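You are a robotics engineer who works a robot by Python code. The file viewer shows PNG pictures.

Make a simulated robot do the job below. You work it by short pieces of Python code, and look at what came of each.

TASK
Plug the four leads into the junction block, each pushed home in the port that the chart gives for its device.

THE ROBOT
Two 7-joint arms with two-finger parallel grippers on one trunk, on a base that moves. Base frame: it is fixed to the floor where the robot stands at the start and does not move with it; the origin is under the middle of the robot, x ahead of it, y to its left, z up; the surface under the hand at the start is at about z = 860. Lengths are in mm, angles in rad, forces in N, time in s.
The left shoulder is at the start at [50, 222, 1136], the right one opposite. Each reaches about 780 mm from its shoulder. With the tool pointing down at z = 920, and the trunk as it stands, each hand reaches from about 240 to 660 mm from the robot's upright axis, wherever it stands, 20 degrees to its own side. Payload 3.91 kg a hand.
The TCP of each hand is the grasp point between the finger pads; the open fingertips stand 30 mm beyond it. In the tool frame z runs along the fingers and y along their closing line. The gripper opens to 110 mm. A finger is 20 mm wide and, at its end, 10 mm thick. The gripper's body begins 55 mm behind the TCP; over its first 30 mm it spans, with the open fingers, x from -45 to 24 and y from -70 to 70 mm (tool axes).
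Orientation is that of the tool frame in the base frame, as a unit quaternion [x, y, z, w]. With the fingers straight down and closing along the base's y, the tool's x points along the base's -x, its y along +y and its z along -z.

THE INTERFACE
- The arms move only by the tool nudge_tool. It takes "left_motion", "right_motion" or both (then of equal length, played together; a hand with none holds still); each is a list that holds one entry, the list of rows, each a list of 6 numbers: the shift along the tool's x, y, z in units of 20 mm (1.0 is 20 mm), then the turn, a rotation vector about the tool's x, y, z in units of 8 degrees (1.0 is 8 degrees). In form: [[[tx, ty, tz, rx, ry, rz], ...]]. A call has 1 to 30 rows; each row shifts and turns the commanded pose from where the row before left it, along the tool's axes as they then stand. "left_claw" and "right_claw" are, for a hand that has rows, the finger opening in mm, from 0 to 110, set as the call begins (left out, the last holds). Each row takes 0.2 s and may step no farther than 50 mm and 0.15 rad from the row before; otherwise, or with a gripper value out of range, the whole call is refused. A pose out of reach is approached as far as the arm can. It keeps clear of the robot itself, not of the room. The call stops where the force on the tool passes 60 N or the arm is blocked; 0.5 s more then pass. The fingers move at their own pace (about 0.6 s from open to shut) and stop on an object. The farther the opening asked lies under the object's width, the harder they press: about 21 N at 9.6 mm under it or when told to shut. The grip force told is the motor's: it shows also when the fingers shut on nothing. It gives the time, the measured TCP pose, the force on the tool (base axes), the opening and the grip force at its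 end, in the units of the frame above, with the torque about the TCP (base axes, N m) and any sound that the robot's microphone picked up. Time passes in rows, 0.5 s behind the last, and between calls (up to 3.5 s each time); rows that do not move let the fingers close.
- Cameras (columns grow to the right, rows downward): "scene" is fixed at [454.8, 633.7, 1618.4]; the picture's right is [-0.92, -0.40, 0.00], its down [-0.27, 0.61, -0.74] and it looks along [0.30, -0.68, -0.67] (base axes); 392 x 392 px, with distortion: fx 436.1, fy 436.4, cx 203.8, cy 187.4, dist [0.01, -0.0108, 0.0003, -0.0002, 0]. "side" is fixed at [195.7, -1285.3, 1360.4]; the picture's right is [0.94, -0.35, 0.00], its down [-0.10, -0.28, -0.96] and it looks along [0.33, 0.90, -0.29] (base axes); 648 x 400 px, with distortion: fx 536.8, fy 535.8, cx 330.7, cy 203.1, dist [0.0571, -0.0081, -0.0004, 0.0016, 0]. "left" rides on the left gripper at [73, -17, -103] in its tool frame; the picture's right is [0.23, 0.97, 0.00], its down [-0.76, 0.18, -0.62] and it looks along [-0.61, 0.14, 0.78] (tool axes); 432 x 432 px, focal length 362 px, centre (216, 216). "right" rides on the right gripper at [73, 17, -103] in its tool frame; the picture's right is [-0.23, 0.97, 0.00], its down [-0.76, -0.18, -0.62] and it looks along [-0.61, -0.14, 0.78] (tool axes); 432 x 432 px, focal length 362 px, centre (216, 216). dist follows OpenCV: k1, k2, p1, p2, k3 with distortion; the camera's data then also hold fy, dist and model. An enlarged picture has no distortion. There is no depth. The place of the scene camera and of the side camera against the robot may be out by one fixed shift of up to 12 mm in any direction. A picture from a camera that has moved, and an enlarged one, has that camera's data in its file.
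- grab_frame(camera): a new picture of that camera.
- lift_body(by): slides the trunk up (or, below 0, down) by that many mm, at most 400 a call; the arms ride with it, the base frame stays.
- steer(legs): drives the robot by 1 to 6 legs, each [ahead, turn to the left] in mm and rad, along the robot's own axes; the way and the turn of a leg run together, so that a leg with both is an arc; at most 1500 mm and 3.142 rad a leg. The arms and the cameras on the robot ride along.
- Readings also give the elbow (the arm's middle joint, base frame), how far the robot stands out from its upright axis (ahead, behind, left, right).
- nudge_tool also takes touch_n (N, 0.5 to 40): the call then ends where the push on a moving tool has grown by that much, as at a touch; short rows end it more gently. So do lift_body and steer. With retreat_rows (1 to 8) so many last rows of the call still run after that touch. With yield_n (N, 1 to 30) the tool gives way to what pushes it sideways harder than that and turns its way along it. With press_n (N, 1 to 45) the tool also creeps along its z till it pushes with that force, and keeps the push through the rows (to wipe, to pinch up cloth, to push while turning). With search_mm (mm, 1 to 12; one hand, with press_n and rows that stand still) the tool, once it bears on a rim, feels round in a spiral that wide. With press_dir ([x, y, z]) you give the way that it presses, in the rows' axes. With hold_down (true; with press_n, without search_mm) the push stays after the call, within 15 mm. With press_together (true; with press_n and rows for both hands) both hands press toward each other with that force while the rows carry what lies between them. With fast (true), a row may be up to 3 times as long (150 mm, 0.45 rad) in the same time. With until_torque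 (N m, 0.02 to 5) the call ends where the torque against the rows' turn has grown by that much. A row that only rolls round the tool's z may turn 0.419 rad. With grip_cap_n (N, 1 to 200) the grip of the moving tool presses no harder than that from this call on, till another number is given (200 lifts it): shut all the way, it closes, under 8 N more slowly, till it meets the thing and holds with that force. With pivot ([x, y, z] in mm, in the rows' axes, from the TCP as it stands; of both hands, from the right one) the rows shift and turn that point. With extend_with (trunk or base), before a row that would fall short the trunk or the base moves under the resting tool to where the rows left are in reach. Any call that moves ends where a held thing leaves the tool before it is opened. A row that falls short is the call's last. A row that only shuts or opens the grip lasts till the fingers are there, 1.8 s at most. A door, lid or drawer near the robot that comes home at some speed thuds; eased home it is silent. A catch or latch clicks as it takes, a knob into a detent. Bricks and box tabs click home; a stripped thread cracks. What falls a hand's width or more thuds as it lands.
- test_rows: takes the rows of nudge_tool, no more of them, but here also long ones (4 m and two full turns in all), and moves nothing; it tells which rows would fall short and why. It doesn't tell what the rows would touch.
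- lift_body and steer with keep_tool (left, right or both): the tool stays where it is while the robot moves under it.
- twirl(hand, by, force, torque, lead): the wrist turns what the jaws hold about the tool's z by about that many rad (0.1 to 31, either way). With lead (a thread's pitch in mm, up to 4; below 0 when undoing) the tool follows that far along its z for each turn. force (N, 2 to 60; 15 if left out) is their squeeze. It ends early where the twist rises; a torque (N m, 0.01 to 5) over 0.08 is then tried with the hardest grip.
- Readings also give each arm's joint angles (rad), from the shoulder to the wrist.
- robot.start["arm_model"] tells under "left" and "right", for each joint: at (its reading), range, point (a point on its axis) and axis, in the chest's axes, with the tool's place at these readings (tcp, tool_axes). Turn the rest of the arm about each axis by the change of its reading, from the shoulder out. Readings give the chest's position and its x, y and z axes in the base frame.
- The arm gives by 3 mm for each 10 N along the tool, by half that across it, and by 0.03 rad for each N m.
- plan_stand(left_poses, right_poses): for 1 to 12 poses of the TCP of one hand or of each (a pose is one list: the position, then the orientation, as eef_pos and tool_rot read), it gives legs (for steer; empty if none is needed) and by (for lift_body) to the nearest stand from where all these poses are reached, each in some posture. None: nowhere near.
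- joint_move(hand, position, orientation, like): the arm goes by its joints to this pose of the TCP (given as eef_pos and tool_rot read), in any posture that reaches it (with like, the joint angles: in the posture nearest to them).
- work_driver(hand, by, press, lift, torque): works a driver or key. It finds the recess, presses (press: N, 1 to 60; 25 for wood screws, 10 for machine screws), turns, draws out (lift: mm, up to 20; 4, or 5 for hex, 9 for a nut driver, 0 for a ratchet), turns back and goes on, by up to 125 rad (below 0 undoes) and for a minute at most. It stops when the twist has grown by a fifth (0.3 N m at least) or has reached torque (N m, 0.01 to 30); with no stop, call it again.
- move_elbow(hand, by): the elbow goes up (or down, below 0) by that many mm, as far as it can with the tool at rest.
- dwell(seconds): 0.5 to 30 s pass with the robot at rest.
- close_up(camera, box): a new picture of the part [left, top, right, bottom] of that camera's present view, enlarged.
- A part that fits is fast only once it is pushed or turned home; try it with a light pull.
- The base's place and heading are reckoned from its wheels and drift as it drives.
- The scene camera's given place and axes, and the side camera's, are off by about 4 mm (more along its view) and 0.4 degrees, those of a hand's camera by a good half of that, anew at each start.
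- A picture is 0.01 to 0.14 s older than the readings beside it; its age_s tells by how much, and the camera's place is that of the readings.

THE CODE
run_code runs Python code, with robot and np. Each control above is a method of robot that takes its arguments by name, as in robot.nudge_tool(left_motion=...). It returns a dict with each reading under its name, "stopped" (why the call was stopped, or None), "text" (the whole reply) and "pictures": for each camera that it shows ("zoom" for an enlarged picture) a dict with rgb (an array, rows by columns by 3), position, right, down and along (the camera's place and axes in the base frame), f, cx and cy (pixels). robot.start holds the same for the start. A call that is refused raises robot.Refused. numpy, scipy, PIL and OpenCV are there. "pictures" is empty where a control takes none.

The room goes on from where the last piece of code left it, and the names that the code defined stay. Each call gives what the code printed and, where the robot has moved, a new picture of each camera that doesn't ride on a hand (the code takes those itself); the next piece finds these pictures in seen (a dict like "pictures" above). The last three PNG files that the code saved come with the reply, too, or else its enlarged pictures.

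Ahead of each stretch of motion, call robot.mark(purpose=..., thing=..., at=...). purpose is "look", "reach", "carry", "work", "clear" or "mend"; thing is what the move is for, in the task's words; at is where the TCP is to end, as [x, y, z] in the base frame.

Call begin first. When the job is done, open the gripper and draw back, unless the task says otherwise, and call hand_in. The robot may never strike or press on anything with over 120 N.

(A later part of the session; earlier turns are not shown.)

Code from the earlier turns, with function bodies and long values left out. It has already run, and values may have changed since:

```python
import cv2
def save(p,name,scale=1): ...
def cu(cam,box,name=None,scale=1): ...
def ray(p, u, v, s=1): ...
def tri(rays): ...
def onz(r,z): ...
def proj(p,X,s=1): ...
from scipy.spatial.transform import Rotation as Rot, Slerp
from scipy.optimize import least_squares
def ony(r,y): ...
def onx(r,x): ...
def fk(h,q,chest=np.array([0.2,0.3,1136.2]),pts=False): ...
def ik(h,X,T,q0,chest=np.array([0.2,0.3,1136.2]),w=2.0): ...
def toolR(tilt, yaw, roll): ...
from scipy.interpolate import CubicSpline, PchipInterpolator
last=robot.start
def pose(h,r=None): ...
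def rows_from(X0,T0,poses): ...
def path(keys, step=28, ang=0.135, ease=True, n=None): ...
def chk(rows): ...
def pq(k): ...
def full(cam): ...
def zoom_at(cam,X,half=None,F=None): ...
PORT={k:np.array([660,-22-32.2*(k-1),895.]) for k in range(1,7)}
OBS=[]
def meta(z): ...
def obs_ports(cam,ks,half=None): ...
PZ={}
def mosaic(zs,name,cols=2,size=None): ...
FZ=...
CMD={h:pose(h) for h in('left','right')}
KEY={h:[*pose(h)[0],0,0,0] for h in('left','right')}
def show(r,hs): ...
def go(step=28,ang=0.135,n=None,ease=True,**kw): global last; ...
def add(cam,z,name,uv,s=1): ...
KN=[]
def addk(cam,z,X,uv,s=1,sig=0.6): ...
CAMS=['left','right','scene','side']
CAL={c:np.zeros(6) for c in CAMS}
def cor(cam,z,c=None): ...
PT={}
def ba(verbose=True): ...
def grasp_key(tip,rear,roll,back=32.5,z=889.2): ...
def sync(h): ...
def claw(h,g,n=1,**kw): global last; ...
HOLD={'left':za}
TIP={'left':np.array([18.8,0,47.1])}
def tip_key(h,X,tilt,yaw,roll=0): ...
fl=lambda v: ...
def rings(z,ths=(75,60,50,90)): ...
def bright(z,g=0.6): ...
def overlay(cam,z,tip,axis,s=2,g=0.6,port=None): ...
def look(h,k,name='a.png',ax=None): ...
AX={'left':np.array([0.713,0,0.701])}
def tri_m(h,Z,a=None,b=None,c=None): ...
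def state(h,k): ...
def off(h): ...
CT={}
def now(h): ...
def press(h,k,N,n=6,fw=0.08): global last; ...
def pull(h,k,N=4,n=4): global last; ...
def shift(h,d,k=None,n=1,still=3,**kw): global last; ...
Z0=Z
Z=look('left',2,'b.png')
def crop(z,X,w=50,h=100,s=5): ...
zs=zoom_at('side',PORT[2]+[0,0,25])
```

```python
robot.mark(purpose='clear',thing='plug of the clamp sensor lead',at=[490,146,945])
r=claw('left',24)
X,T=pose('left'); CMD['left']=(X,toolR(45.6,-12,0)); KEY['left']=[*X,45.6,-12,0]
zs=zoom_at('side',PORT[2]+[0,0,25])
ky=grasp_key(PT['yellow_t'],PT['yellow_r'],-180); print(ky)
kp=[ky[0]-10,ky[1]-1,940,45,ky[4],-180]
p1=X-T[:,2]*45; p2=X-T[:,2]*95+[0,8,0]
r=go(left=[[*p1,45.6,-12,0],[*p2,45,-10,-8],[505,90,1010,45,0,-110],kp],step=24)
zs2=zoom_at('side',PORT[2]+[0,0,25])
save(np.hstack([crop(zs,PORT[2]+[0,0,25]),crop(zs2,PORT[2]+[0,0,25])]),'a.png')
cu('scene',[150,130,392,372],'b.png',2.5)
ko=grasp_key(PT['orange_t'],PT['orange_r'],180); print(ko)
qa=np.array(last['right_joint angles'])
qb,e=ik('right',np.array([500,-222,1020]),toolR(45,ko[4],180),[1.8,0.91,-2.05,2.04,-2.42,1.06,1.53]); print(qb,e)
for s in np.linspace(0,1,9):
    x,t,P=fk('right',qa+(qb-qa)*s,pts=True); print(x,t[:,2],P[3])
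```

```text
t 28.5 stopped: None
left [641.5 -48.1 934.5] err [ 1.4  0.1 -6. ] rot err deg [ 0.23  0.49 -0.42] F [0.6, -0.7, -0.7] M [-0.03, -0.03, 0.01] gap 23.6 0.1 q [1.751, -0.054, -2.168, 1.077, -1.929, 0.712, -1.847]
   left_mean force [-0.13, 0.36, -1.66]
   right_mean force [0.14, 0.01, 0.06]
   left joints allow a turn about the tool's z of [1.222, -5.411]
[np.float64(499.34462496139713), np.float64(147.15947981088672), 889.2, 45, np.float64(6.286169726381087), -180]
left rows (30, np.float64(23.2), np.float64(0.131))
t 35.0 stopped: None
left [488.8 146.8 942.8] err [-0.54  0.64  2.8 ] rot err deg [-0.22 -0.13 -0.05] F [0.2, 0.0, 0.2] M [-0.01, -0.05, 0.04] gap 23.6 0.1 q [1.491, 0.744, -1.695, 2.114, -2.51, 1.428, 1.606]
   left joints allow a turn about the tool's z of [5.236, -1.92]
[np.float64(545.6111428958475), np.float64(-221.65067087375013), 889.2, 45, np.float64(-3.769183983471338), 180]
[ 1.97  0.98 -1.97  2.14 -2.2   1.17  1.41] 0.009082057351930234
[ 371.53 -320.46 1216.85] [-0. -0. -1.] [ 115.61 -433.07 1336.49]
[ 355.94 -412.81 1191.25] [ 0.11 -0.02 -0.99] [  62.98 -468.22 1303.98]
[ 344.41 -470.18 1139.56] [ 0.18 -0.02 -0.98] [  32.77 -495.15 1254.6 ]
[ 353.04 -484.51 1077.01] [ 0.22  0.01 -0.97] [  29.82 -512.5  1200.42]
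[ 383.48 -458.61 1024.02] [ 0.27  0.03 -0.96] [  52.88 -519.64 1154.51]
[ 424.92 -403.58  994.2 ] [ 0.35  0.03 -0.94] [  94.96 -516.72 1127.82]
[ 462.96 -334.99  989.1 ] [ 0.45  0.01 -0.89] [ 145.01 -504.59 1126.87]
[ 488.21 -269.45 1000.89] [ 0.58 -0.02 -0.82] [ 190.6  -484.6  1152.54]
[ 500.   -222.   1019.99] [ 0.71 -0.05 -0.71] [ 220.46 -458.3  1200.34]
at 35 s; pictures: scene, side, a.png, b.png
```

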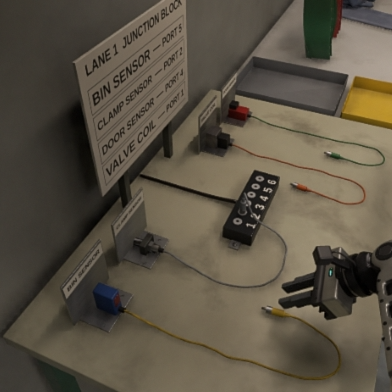

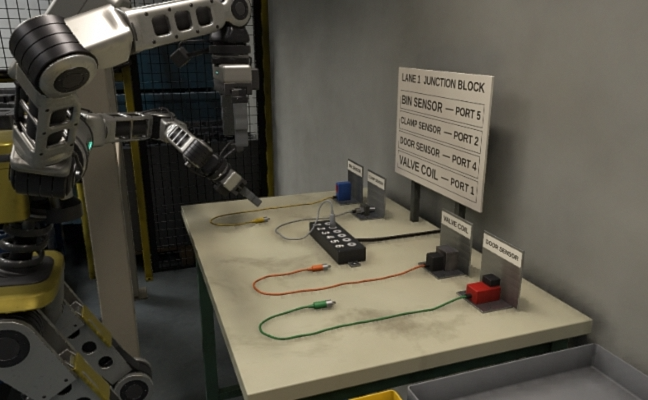

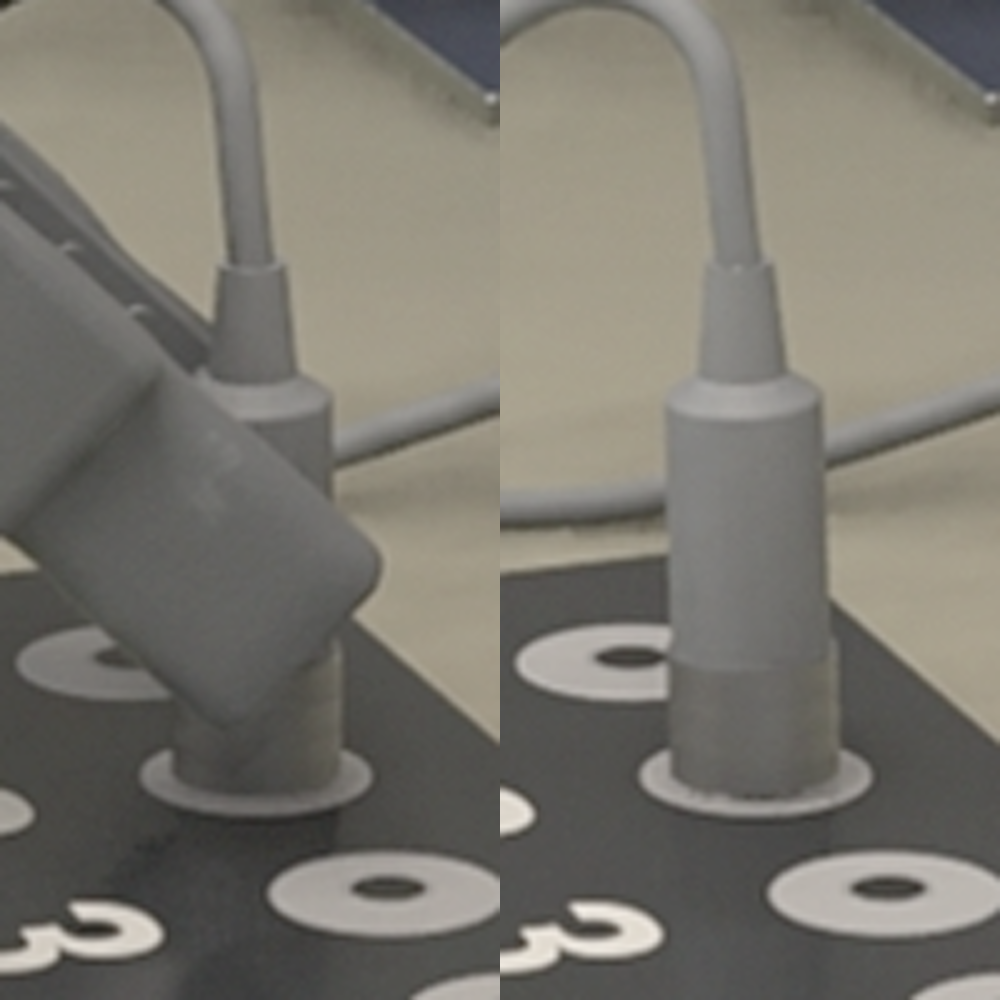

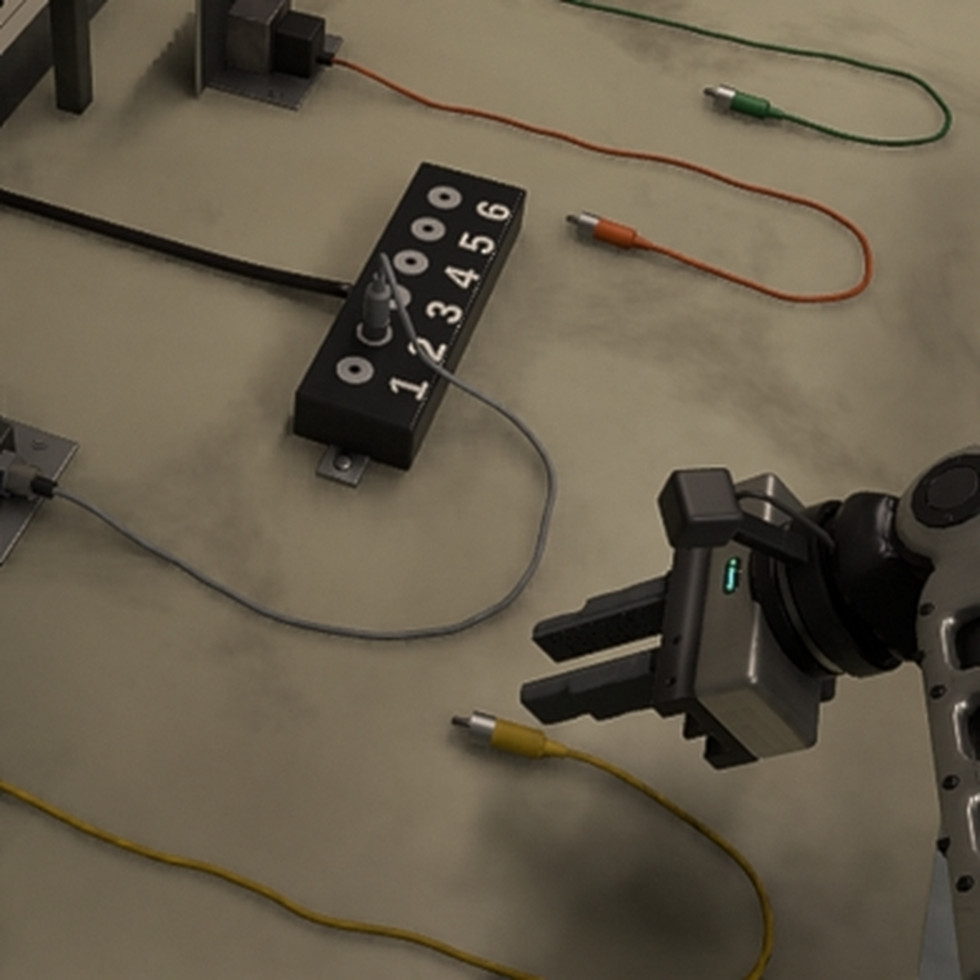

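```python
zs_g=zoom_at('side',PORT[2]+[-50,30,20]); save(bright(zs_g),'b.png',2)
zc_g=zoom_at('scene',PORT[2]+[-40,40,20],40); save(bright(zc_g),'c.png',2)
PZ['yellow','left',1]=cu('left',[140,100,290,250]); YPOSE=pose('left')
kr=[515,-221,1000,45,ko[4],180]
qb,e=ik('right',np.array(kr[:3]),toolR(*kr[3:]),qb)
robot.mark(purpose='reach',thing='plug of the valve coil lead',at=fl(ko))
p=pq(kr)
r=robot.joint_move(hand='right',position=p[:3],orientation=p[3:],like=[float(v) for v in qb]); last=r
CMD['right']=(np.array(kr[:3],float),toolR(*kr[3:])); KEY['right']=kr; show(r,['right','left'])
F=full('right'); save(F,'a.png',2)
```

```text
t 40.2 stopped: None
right [ 515.6 -220.9 1000.6] err [0.6 0.1 0.6] rot err deg [-0.21 -0.07  0.08] F [0.1, 0.1, -0.2] M [-0.01, -0.04, -0.03] gap 110.0 0.0 q [1.854, 0.956, -1.911, 2.079, -2.265, 1.157, 1.389]
left [488.8 146.8 942.6] err [-0.54  0.64  2.6 ] rot err deg [-0.05 -0.12  0.14] F [0.6, -0.6, -0.5] M [0.04, -0.02, 0.01] gap 23.6 0.0 q [1.497, 0.744, -1.702, 2.114, -2.506, 1.424, 1.607]
at 40 s; pictures: scene, side, b.png, c.png, a.png
```

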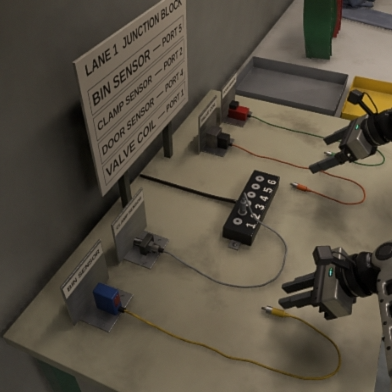

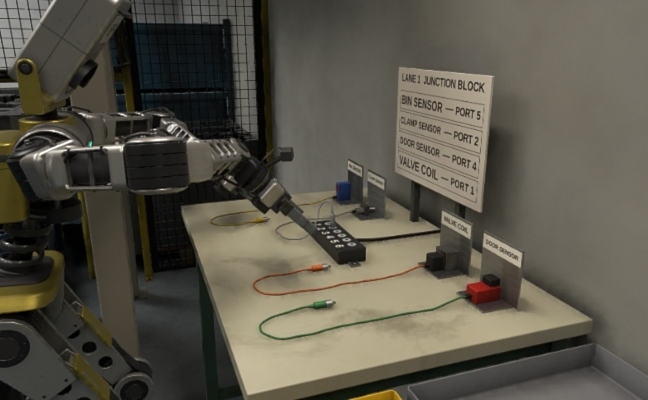

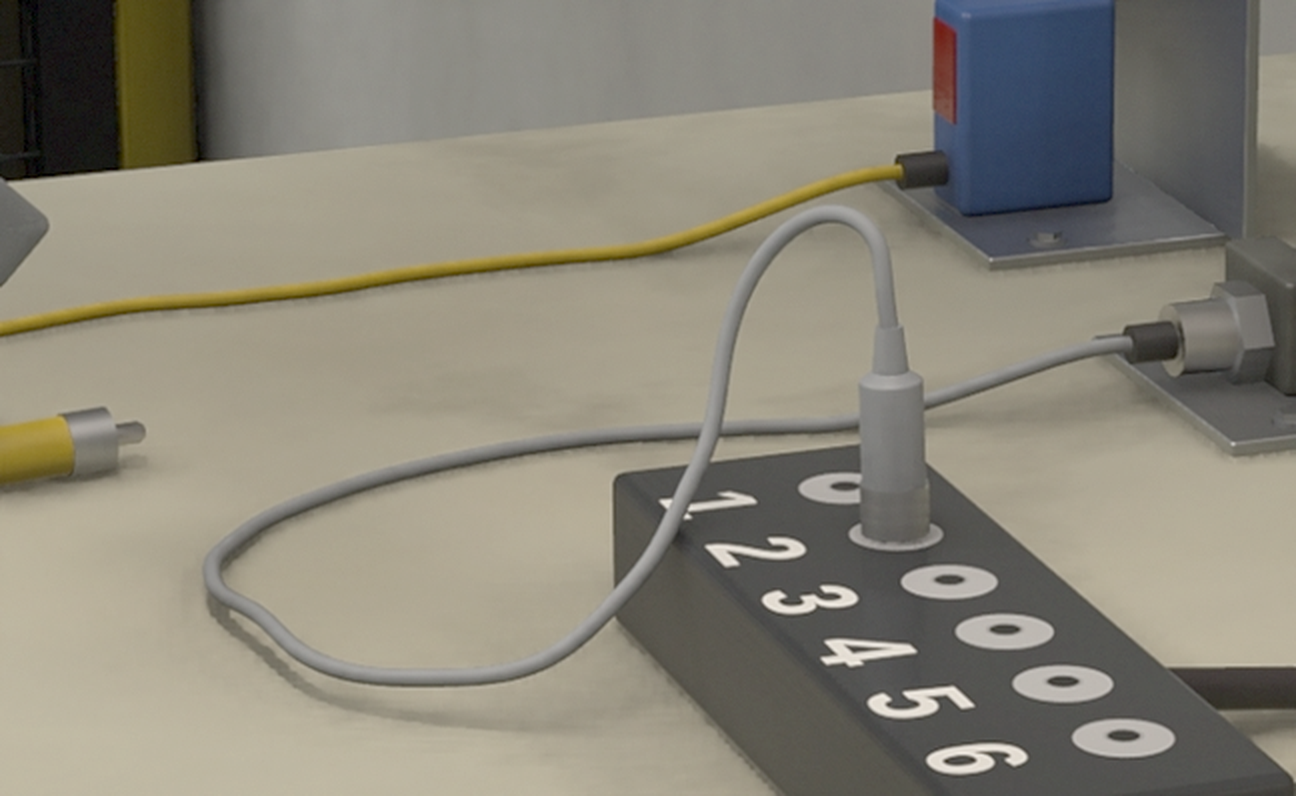

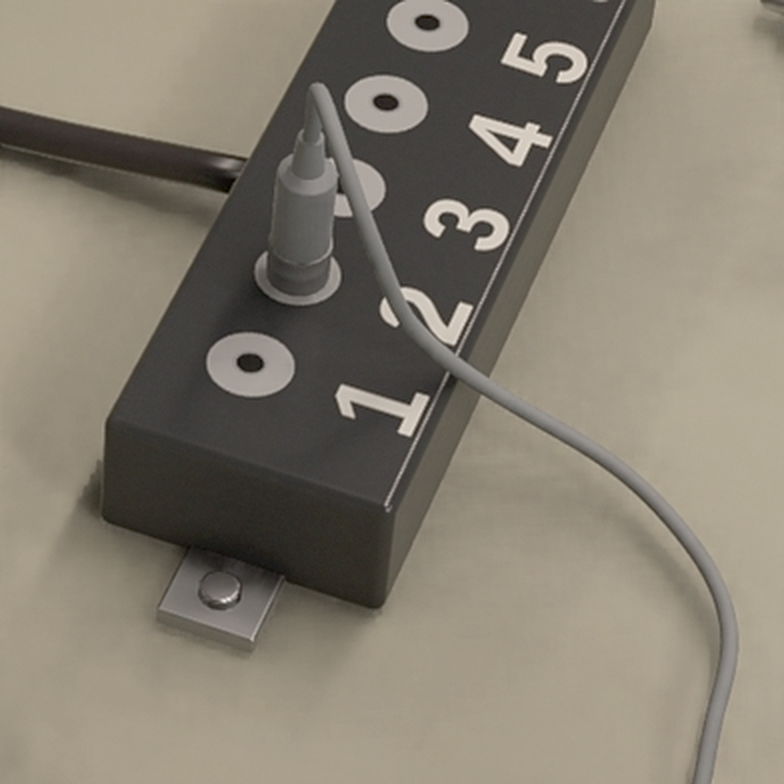

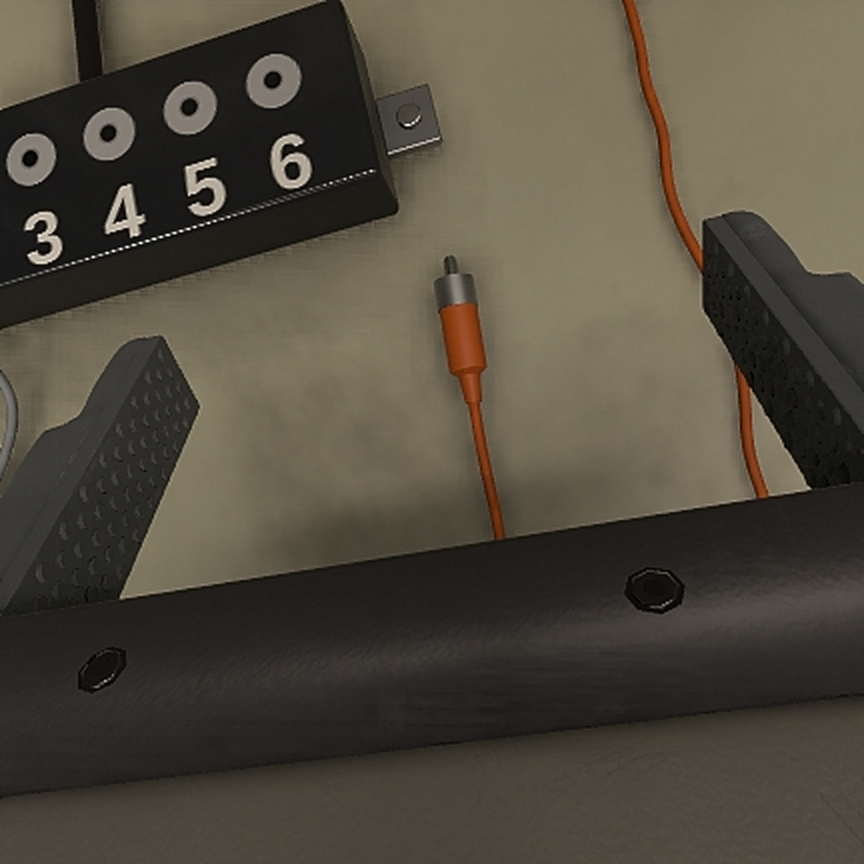

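```python
obs_ports('right',[3,4,5,6])
zo=cu('right',[185,120,275,210])
mosaic([bright(zo),bright(PZ['yellow','left',1]),bright(FZ['r0']),bright(FZ['r1'])],'a.png',size=2)
# grey cable in 3D
def curve3(pa,za_,ca,pb,zb_,cb,s=2):
    pb=np.array(pb,float); t=np.r_[0,np.cumsum(np.linalg.norm(np.diff(pb,axis=0),axis=1))]; B=CubicSpline(t,pb)(np.linspace(0,t[-1],300))
    for uv in pa:
        ra=ray(cor(ca,za_),*uv,s); c=[]
        e=[np.dot(np.cross(ra[1],ray(cor(cb,zb_),*b,s)[1]),ray(cor(cb,zb_),*b,s)[0]-ra[0]) for b in B]
        for i in range(len(B)-1):
            if e[i]*e[i+1]<=0: c.append(tri([ra,ray(cor(cb,zb_),*B[i],s)])[0])
        print(uv,c)
curve3([(889,328),(835,213),(780,240),(735,310),(715,420),(680,505),(620,595),(540,662),(420,678),(300,652)],zs_g,'side',[(309,140),(313,105),(319,91),(335,135),(360,215),(390,290),(420,340),(480,383),(590,448),(680,530),(728,620),(706,780)],zc_g,'scene')
```

```text
right 3 [658.66 -81.89 895.93] hole [659.11 -81.46 895.93] dia 20.1 6.7
right 4 [ 658.69 -113.75  895.93] hole [ 659.14 -113.47  895.93] dia 20.2 6.7
right 5 [ 658.71 -145.79  895.93] hole [ 659.17 -145.48  895.93] dia 20.2 6.6
right 6 [ 658.74 -177.76  895.93] hole [ 659.19 -177.51  895.93] dia 20.3 6.7
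(889, 328) [array([660.37, -50.25, 941.71]), array([657.86, -57.71, 944.39])]
(835, 213) [array([655.17, -30.7 , 962.4 ]), array([652.72, -37.93, 964.81])]
(780, 240) [array([644.12, -26.88, 956.51])]
(735, 310) [array([635.11, -23.26, 940.64])]
(715, 420) [array([628.28, -28.55, 917.87])]
(680, 505) [array([618.4 , -34.17, 901.52])]
(620, 595) [array([601.75, -42.7 , 885.92])]
(540, 662) [array([582.42, -46.06, 874.3 ])]
(420, 678) [array([558.98, -34.87, 869.79])]
(300, 652) [array([539.52,  -8.91, 869.09])]
at 40 s; pictures: a.png
```

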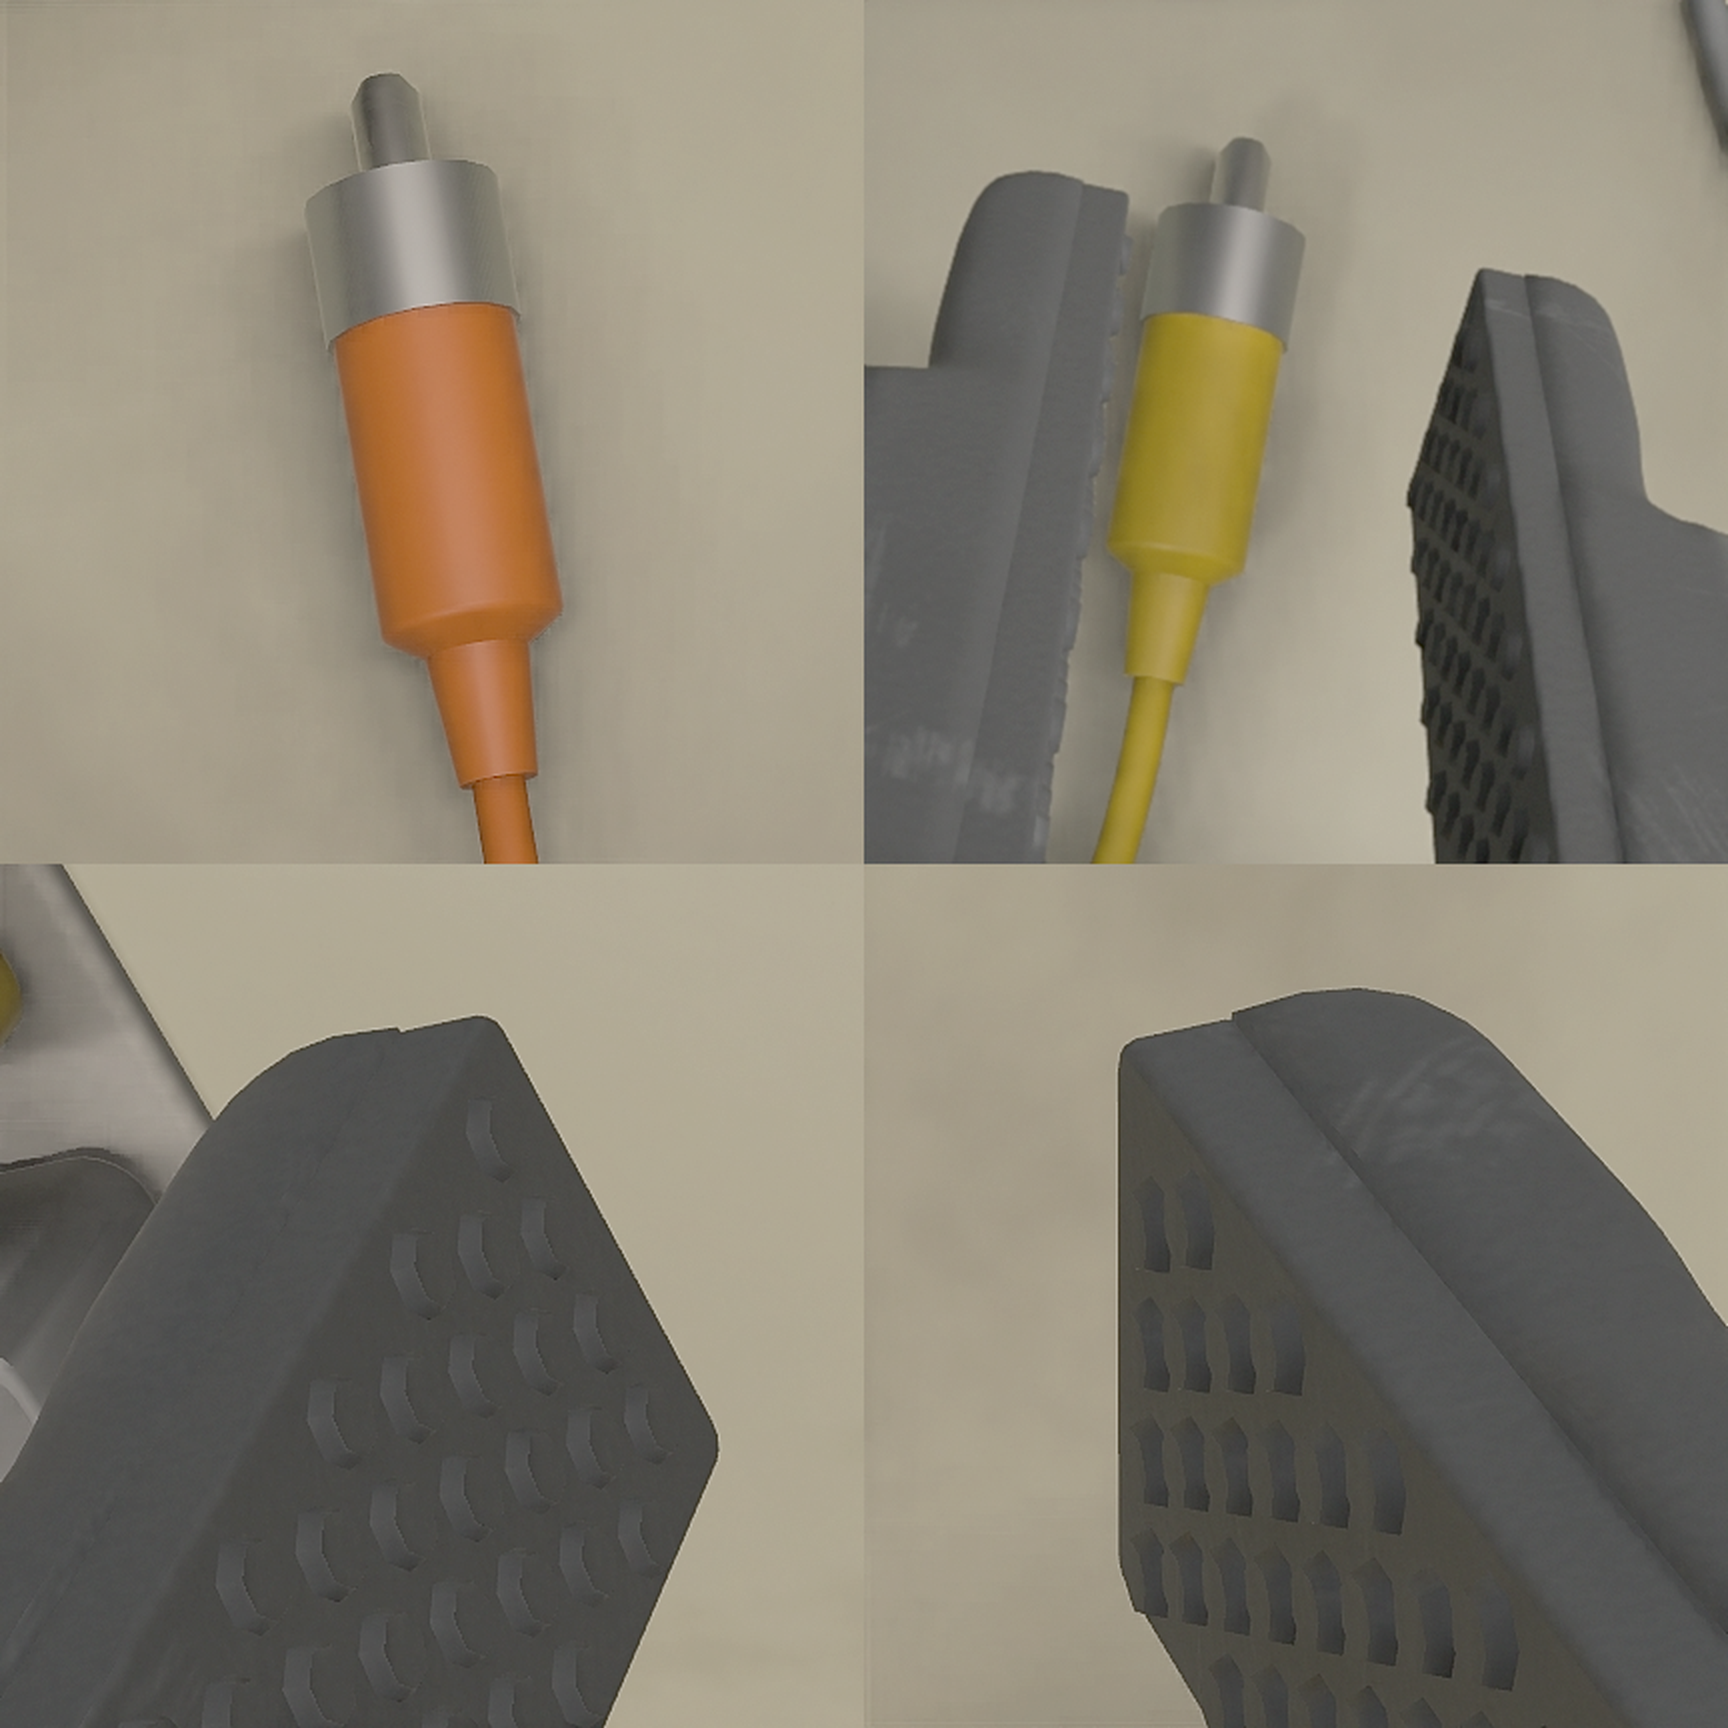

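```python
add('right',zo,'orange_t',(382,78),2);add('right',zo,'orange_r',(499,783),2)
add('left',PZ['yellow','left',1],'yellow_t',(1245-864,141),2);add('left',PZ['yellow','left',1],'yellow_r',(1154-864,682),2)
def campose(h,F):
    T=Rot.from_matrix(np.c_[F['right'],F['down'],F['along']]@CT[h][1].T).as_matrix(); return F['position']-T@CT[h][0],T
CT['left']=(np.array([73,-17,-103.]),CT['left'][1]); CT['right']=(np.array([73,17,-103.]),CT['right'][1])
def addf(h,z,p,uv,s): X,T=campose(h,z); addk(h,z,X+T@p,uv,s,0.5)
old=KN[:]; KN.clear()
fp=[[10,-22.6,30],[10,22.6,30],[-10,22.6,30],None,None,None,[10,-55.4,30],[-10,-55.4,30]]
for o,p in zip(old,fp):
    if p is None: KN.append((*o[:4],1.2))
    else: addf('left',o[1],np.array(p),o[3],1)
addf('right',FZ['r0'],np.array([10,-55.4,30]),(492,1016-864),2);addf('right',FZ['r0'],np.array([-10,-55.4,30]),(720,1448-864),2)
addf('right',FZ['r1'],np.array([10,55.4,30]),(1121-864,1044-864),2);addf('right',FZ['r1'],np.array([-10,55.4,30]),(1119-864,1568-864),2)
def ba(verbose=True):
    names=sorted({o[2] for o in OBS}); names=[n for n in names if sum(o[2]==n for o in OBS)>1]
    gs=sorted({tuple(o[1]['position']) for o in OBS if o[0] in('left','right')}); N=24+3*len(names)
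    x0=np.r_[np.concatenate([CAL[c] for c in CAMS]),np.concatenate([PT[n] if n in PT else tri([ray(o[1],*o[3]) for o in OBS if o[2]==n])[0] for n in names]),np.zeros(6*len(gs))]
    def res(cam,z,X,uv,c):
        zz=cor(cam,z,c); return (proj(zz,X)-uv)*((X-zz['position'])@zz['along'])/z['f']
    def f(x):
        C={c:x[6*i:6*i+6] for i,c in enumerate(CAMS)}; P={n:x[24+3*i:27+3*i] for i,n in enumerate(names)}; G={g:x[N+6*i:N+6*i+6] for i,g in enumerate(gs)}; R=[]
        for cam,z,n,uv in OBS:
            if n in P: R+=list(res(cam,z,P[n],uv,C[cam]+G.get(tuple(z['position']),0))/((0.15 if n[0]=='p' else 0.3)))
        for cam,z,X,uv,sg in KN: R+=list(res(cam,z,X,uv,C[cam])/sg)
        for g in gs: R+=list(G[g]/[.7,.7,.7,.1,.1,.1])
        for c in CAMS: R+=list(C[c]/([2,2,2.5,.2,.2,.2] if c in('left','right') else [7,7,8,.35,.35,.35]))
        for k in range(2,7): R.append((P['p%d'%k][2]-P['p1'][2])/0.1)
        for k in range(2,6): R+=list((P['p%d'%(k-1)]+P['p%d'%(k+1)]-2*P['p%d'%k])/0.1)
        for n in names:
            if n[-2:] in('_t','_r') and n!='grey_t': R.append((P[n][2]-P['grey_t'][2])/0.4)
            if n[:3]=='one': R.append((P[n][2]-P['p1'][2])/0.5)
        return np.array(R)
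    s=least_squares(f,x0); cov=np.linalg.inv(s.jac.T@s.jac); sd=np.sqrt(np.diag(cov))
    for i,c in enumerate(CAMS): CAL[c]=s.x[6*i:6*i+6]; print(c,CAL[c],'+-',sd[6*i:6*i+6])
    for i,n in enumerate(names):
        PT[n]=s.x[24+3*i:27+3*i]
        if verbose: print(n,PT[n],'+-',sd[24+3*i:27+3*i])
    for k in range(1,7): PORT[k]=PT['p%d'%k]
    print('rms',np.sqrt(np.mean(s.fun**2)),'max',np.abs(s.fun).max(),np.abs(s.fun).argmax()//2,len(gs))
ba()
ko=grasp_key(PT['orange_t'],PT['orange_r'],180,z=888.3); print(ko)
robot.mark(purpose='reach',thing='plug of the valve coil lead',at=fl(ko))
r=go(right=[[ko[0]-4,ko[1],920,45,ko[4],180],ko],step=18,right_claw=36)
za=cu('right',[110,90,320,260],'a.png',2)
zs=zoom_at('side',PT['orange_t']+[-30,0,15]); save(zs,'c.png',2)
```

```text
left [ 2.39 -1.26 -2.06 -0.09 -0.11  0.07] +- [0.42 0.44 0.55 0.13 0.12 0.1 ]
right [ 0.78 -1.67  0.37  0.08  0.04 -0.01] +- [0.45 0.45 0.56 0.13 0.12 0.1 ]
scene [-7.26  1.42  8.86 -0.15  0.22 -0.27] +- [2.37 2.29 1.82 0.13 0.13 0.12]
side [ 0.86 -6.14  7.23  0.    0.08  0.11] +- [2.5  1.98 2.77 0.08 0.1  0.14]
green_r [ 484.54 -386.52  867.29] +- [0.66 0.7  0.62]
green_t [ 539.67 -390.97  867.85] +- [0.68 0.69 0.6 ]
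grey_r [521.47  32.69 867.15] +- [0.4  0.39 0.58]
grey_t [576.59  27.82 867.59] +- [0.43 0.38 0.55]
one_a [619.28 -14.13 895.94] +- [0.46 0.4  0.54]
one_b [619.46 -27.7  895.75] +- [0.47 0.4  0.54]
orange_r [ 536.35 -220.55  867.25] +- [0.49 0.49 0.57]
orange_t [ 591.62 -224.31  867.76] +- [0.53 0.49 0.56]
p1 [660.45 -20.55 895.82] +- [0.49 0.39 0.52]
p2 [660.46 -52.48 895.81] +- [0.48 0.38 0.52]
p3 [660.48 -84.41 895.82] +- [0.49 0.4  0.52]
p4 [ 660.5  -116.32  895.82] +- [0.5  0.41 0.52]
p5 [ 660.52 -148.24  895.82] +- [0.51 0.43 0.52]
p6 [ 660.56 -180.16  895.83] +- [0.53 0.46 0.52]
yellow_r [490.53 146.16 867.25] +- [0.47 0.47 0.6 ]
yellow_t [545.55 152.35 867.9 ] +- [0.49 0.46 0.58]
rms 0.4499188997615191 max 1.539344009053928 21 7
[np.float64(545.0862654726528), np.float64(-221.1467701975679), 888.3, 45, np.float64(-3.884722642360326), 180]
right rows (8, np.float64(17.1), np.float64(0.001))
t 42.1 stopped: None
right [ 546.  -221.7  888.6] err [ 0.91 -0.55  0.3 ] rot err deg [-0.21  0.08  0.2 ] F [1.8, 0.1, 0.9] M [0.03, -0.01, -0.03] gap 36.4 0.1 q [1.585, 0.85, -1.974, 1.874, -2.548, 0.988, 1.529]
   right joints allow a turn about the tool's z of [2.269, -4.887]
at 42 s; pictures: scene, side, a.png, c.png
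```

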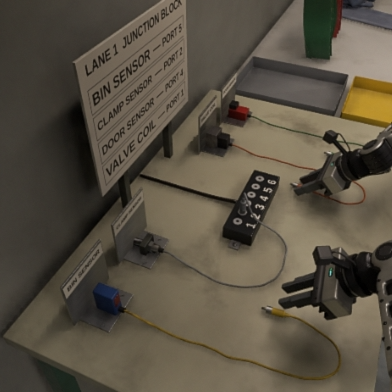

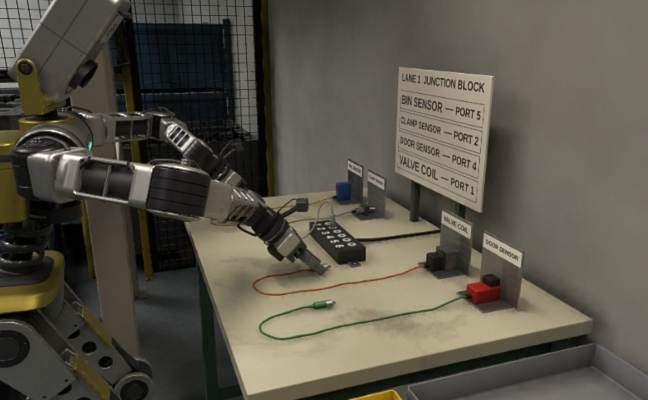

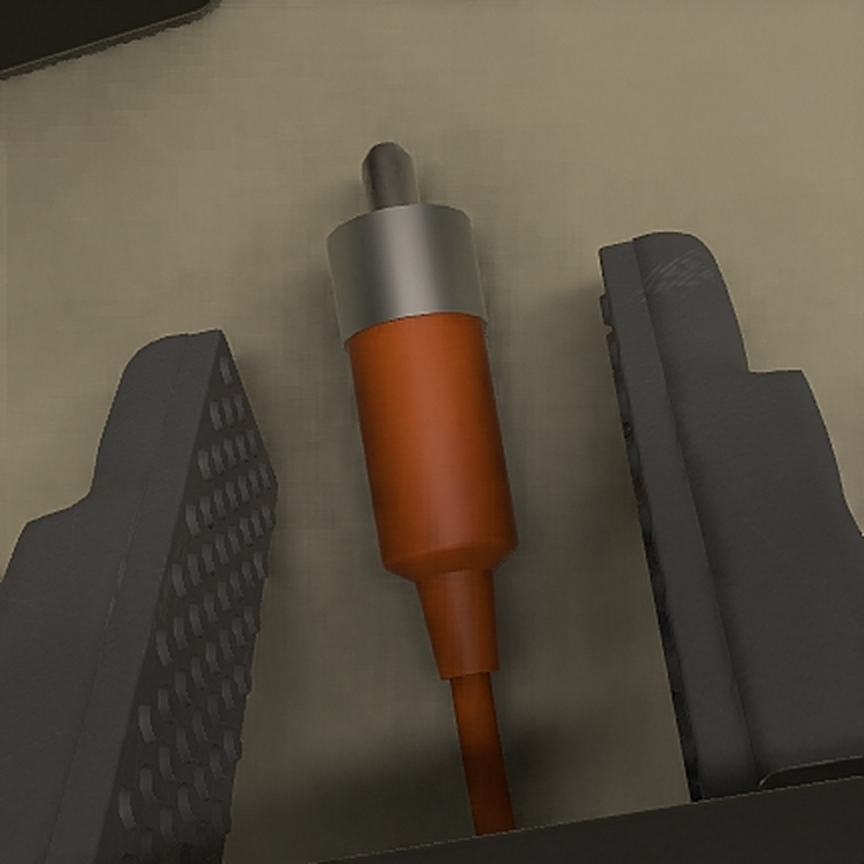

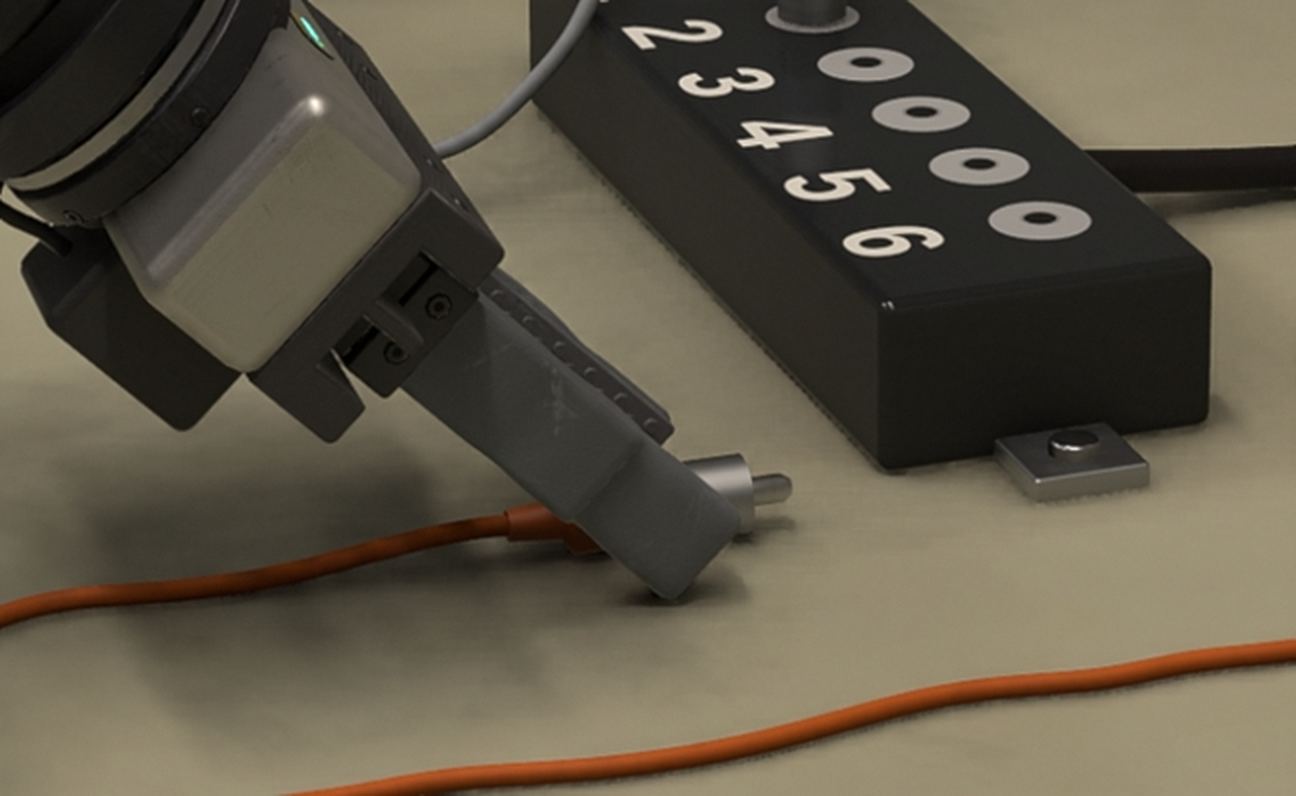

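```python
r=claw('right',0)
HOLD['right']=cu('right',[142,80,282,220])
TIP['right']=np.array([17.2,0,47.2]); AX['right']=np.array([0.718,0,0.696])
P1=PORT[1]
ks=[[546,-220,925,45,-4,172],[550,-160,972,45,-2,100],tip_key('right',[585,-70,925],45.5,-3)[:5]+[35],tip_key('right',[603,-8,915],45.8,-6)[:5]+[5],tip_key('right',[634,9,910],45.8,-11),tip_key('right',[657,-2,908],45.8,-17),tip_key('right',P1+[0,0,11],45.8,-22)]
ps_=path([KEY['right']]+ks,17,0.143); rw=rows_from(*CMD['right'],ps_); print(chk(rw))
for X,T in ps_: print(X+T@TIP['right'],X+T@[105,17,-95])
print(robot.test_rows(right_motion=[rw[:30]])['text'])
```

```text
t 42.7 stopped: None
right [ 545.8 -221.2  889. ] err [ 0.71 -0.05  0.7 ] rot err deg [-0.17 -0.17  0.09] F [-0.1, 0.2, 2.3] M [0.0, -0.05, 0.0] gap 12.8 21.8 q [1.585, 0.85, -1.974, 1.876, -2.552, 0.99, 1.532]
   left_mean force [-0.3, -0.02, -0.1]
   right_mean force [-0.33, -0.45, 1.43]
   right joints allow a turn about the tool's z of [2.269, -4.887]
(29, np.float64(17.0), np.float64(0.143))
[ 590.76 -223.72  877.26] [ 551.68 -235.69 1040.2 ]
[ 591.17 -222.3   894.19] [ 552.92 -229.24 1057.61]
[ 591.7  -218.63  909.54] [ 554.54 -215.16 1073.32]
[ 591.87 -211.77  919.36] [ 554.81 -195.93 1082.44]
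[ 591.69 -203.67  926.46] [ 553.37 -175.77 1087.62]
[ 591.24 -194.97  931.85] [ 550.34 -155.49 1089.92]
[ 590.57 -185.96  935.93] [ 545.82 -135.58 1089.81]
[ 589.71 -176.79  938.89] [ 539.94 -116.41 1087.54]
[ 588.73 -167.58  940.81] [ 532.88  -98.27 1083.28]
[ 587.67 -158.39  941.69] [ 524.84  -81.39 1077.13]
[ 586.6  -149.25  941.44] [ 516.06  -65.91 1069.1 ]
[ 585.64 -140.12  939.95] [ 506.84  -51.89 1059.21]
[ 584.89 -130.61  938.18] [ 497.39  -39.12 1048.59]
[ 584.4  -120.69  936.37] [ 487.94  -27.67 1037.66]
[ 584.21 -110.39  934.55] [ 478.71  -17.59 1026.63]
[584.34 -99.7  932.76] [ 469.93   -8.89 1015.73]
[584.83 -88.63 931.03] [ 461.82   -1.52 1005.18]
[585.72 -77.16 929.37] [454.58   4.64 995.19]
[587.03 -65.23 927.81] [448.41   9.72 986.  ]
[588.8  -52.61 926.03] [443.49  14.22 977.41]
[591.23 -38.82 923.12] [440.27  19.16 968.62]
[594.69 -25.05 919.79] [439.53  24.5  960.89]
[599.98 -11.71 916.4 ] [442.12  31.17 954.6 ]
[609.69  -0.27 913.47] [451.05  40.85 950.37]
[623.58   7.32 911.28] [465.48  50.92 947.61]
[639.78   7.93 909.47] [483.85  58.87 945.66]
[655.08   0.37 908.28] [502.92  61.66 944.47]
[660.1  -13.18 907.19] [512.93  59.26 943.38]
[660.45 -20.55 906.82] [515.54  56.33 943.01]
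every row is in reach
at 43 s; pictures: scene, side, 216_zoom.png
```

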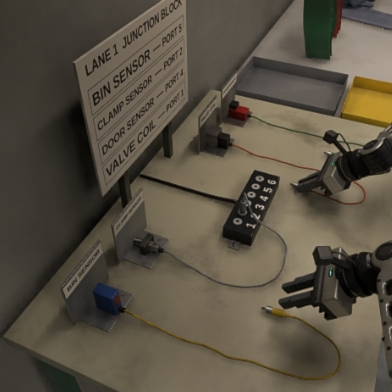

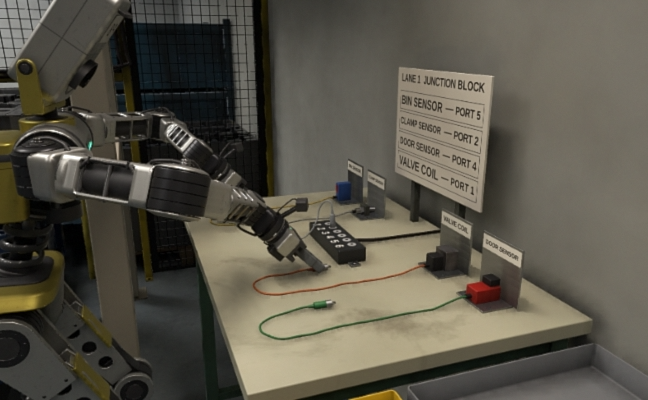

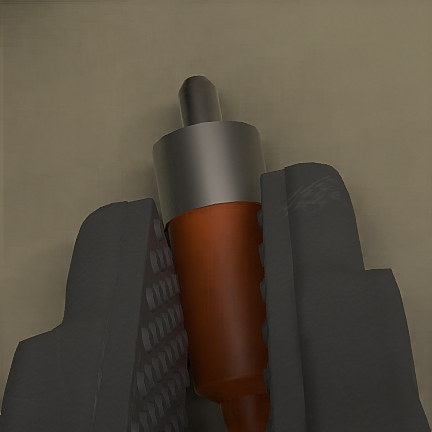

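```python
ks=[[546,-220,925,45,-4,172],[550,-160,972,45,-1,100],tip_key('right',[585,-70,925],45.5,0)[:5]+[35],tip_key('right',[603,-6,915],45.8,0)[:5]+[5],tip_key('right',[634,9,910],45.8,-3),tip_key('right',[657,-2,908],45.8,-12),tip_key('right',P1+[0,0,10],45.8,-20)]
robot.mark(purpose='carry',thing='plug of the valve coil lead',at=fl(ks[-1]))
r=go(right=ks,step=17,ang=0.143,n=30)
def look(h,k,name='a.png',ov=True):
    Z={h:cu(h,[150,70,300,235] if h=='left' else [132,70,282,235]),'side':zoom_at('side',PORT[k]+[0,0,25]),'scene':zoom_at('scene',PORT[k]+[0,0,25])}
    f=lambda z,s:cv2.resize(bright(z),None,fx=s,fy=s,interpolation=cv2.INTER_CUBIC)
    save(np.hstack([f(Z[h],2),f(Z['side'],4)[364:1228,1000:1600],f(Z['scene'],4)[352:1216,534:1034]]),name); return Z
Z=look('right',1)
F=full('right'); save(bright(F),'b.png',2)
save(bright(zoom_at('side',P1+[-20,-50,20],80)),'c.png',2)
```

```text
right rows (30, np.float64(16.5), np.float64(0.139))
t 49.2 stopped: None
right [638.5 -12.6 950. ] err [-1.42  0.48 -1.05] rot err deg [-0.08  0.07  0.09] F [0.6, 0.2, -0.3] M [-0.06, -0.03, 0.02] gap 12.8 21.0 q [1.77, -0.098, -2.162, 1.023, -1.925, 1.117, -1.463]
   right joints allow a turn about the tool's z of [4.887, -1.571]
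at 49 s; pictures: scene, side, a.png, b.png, c.png
```

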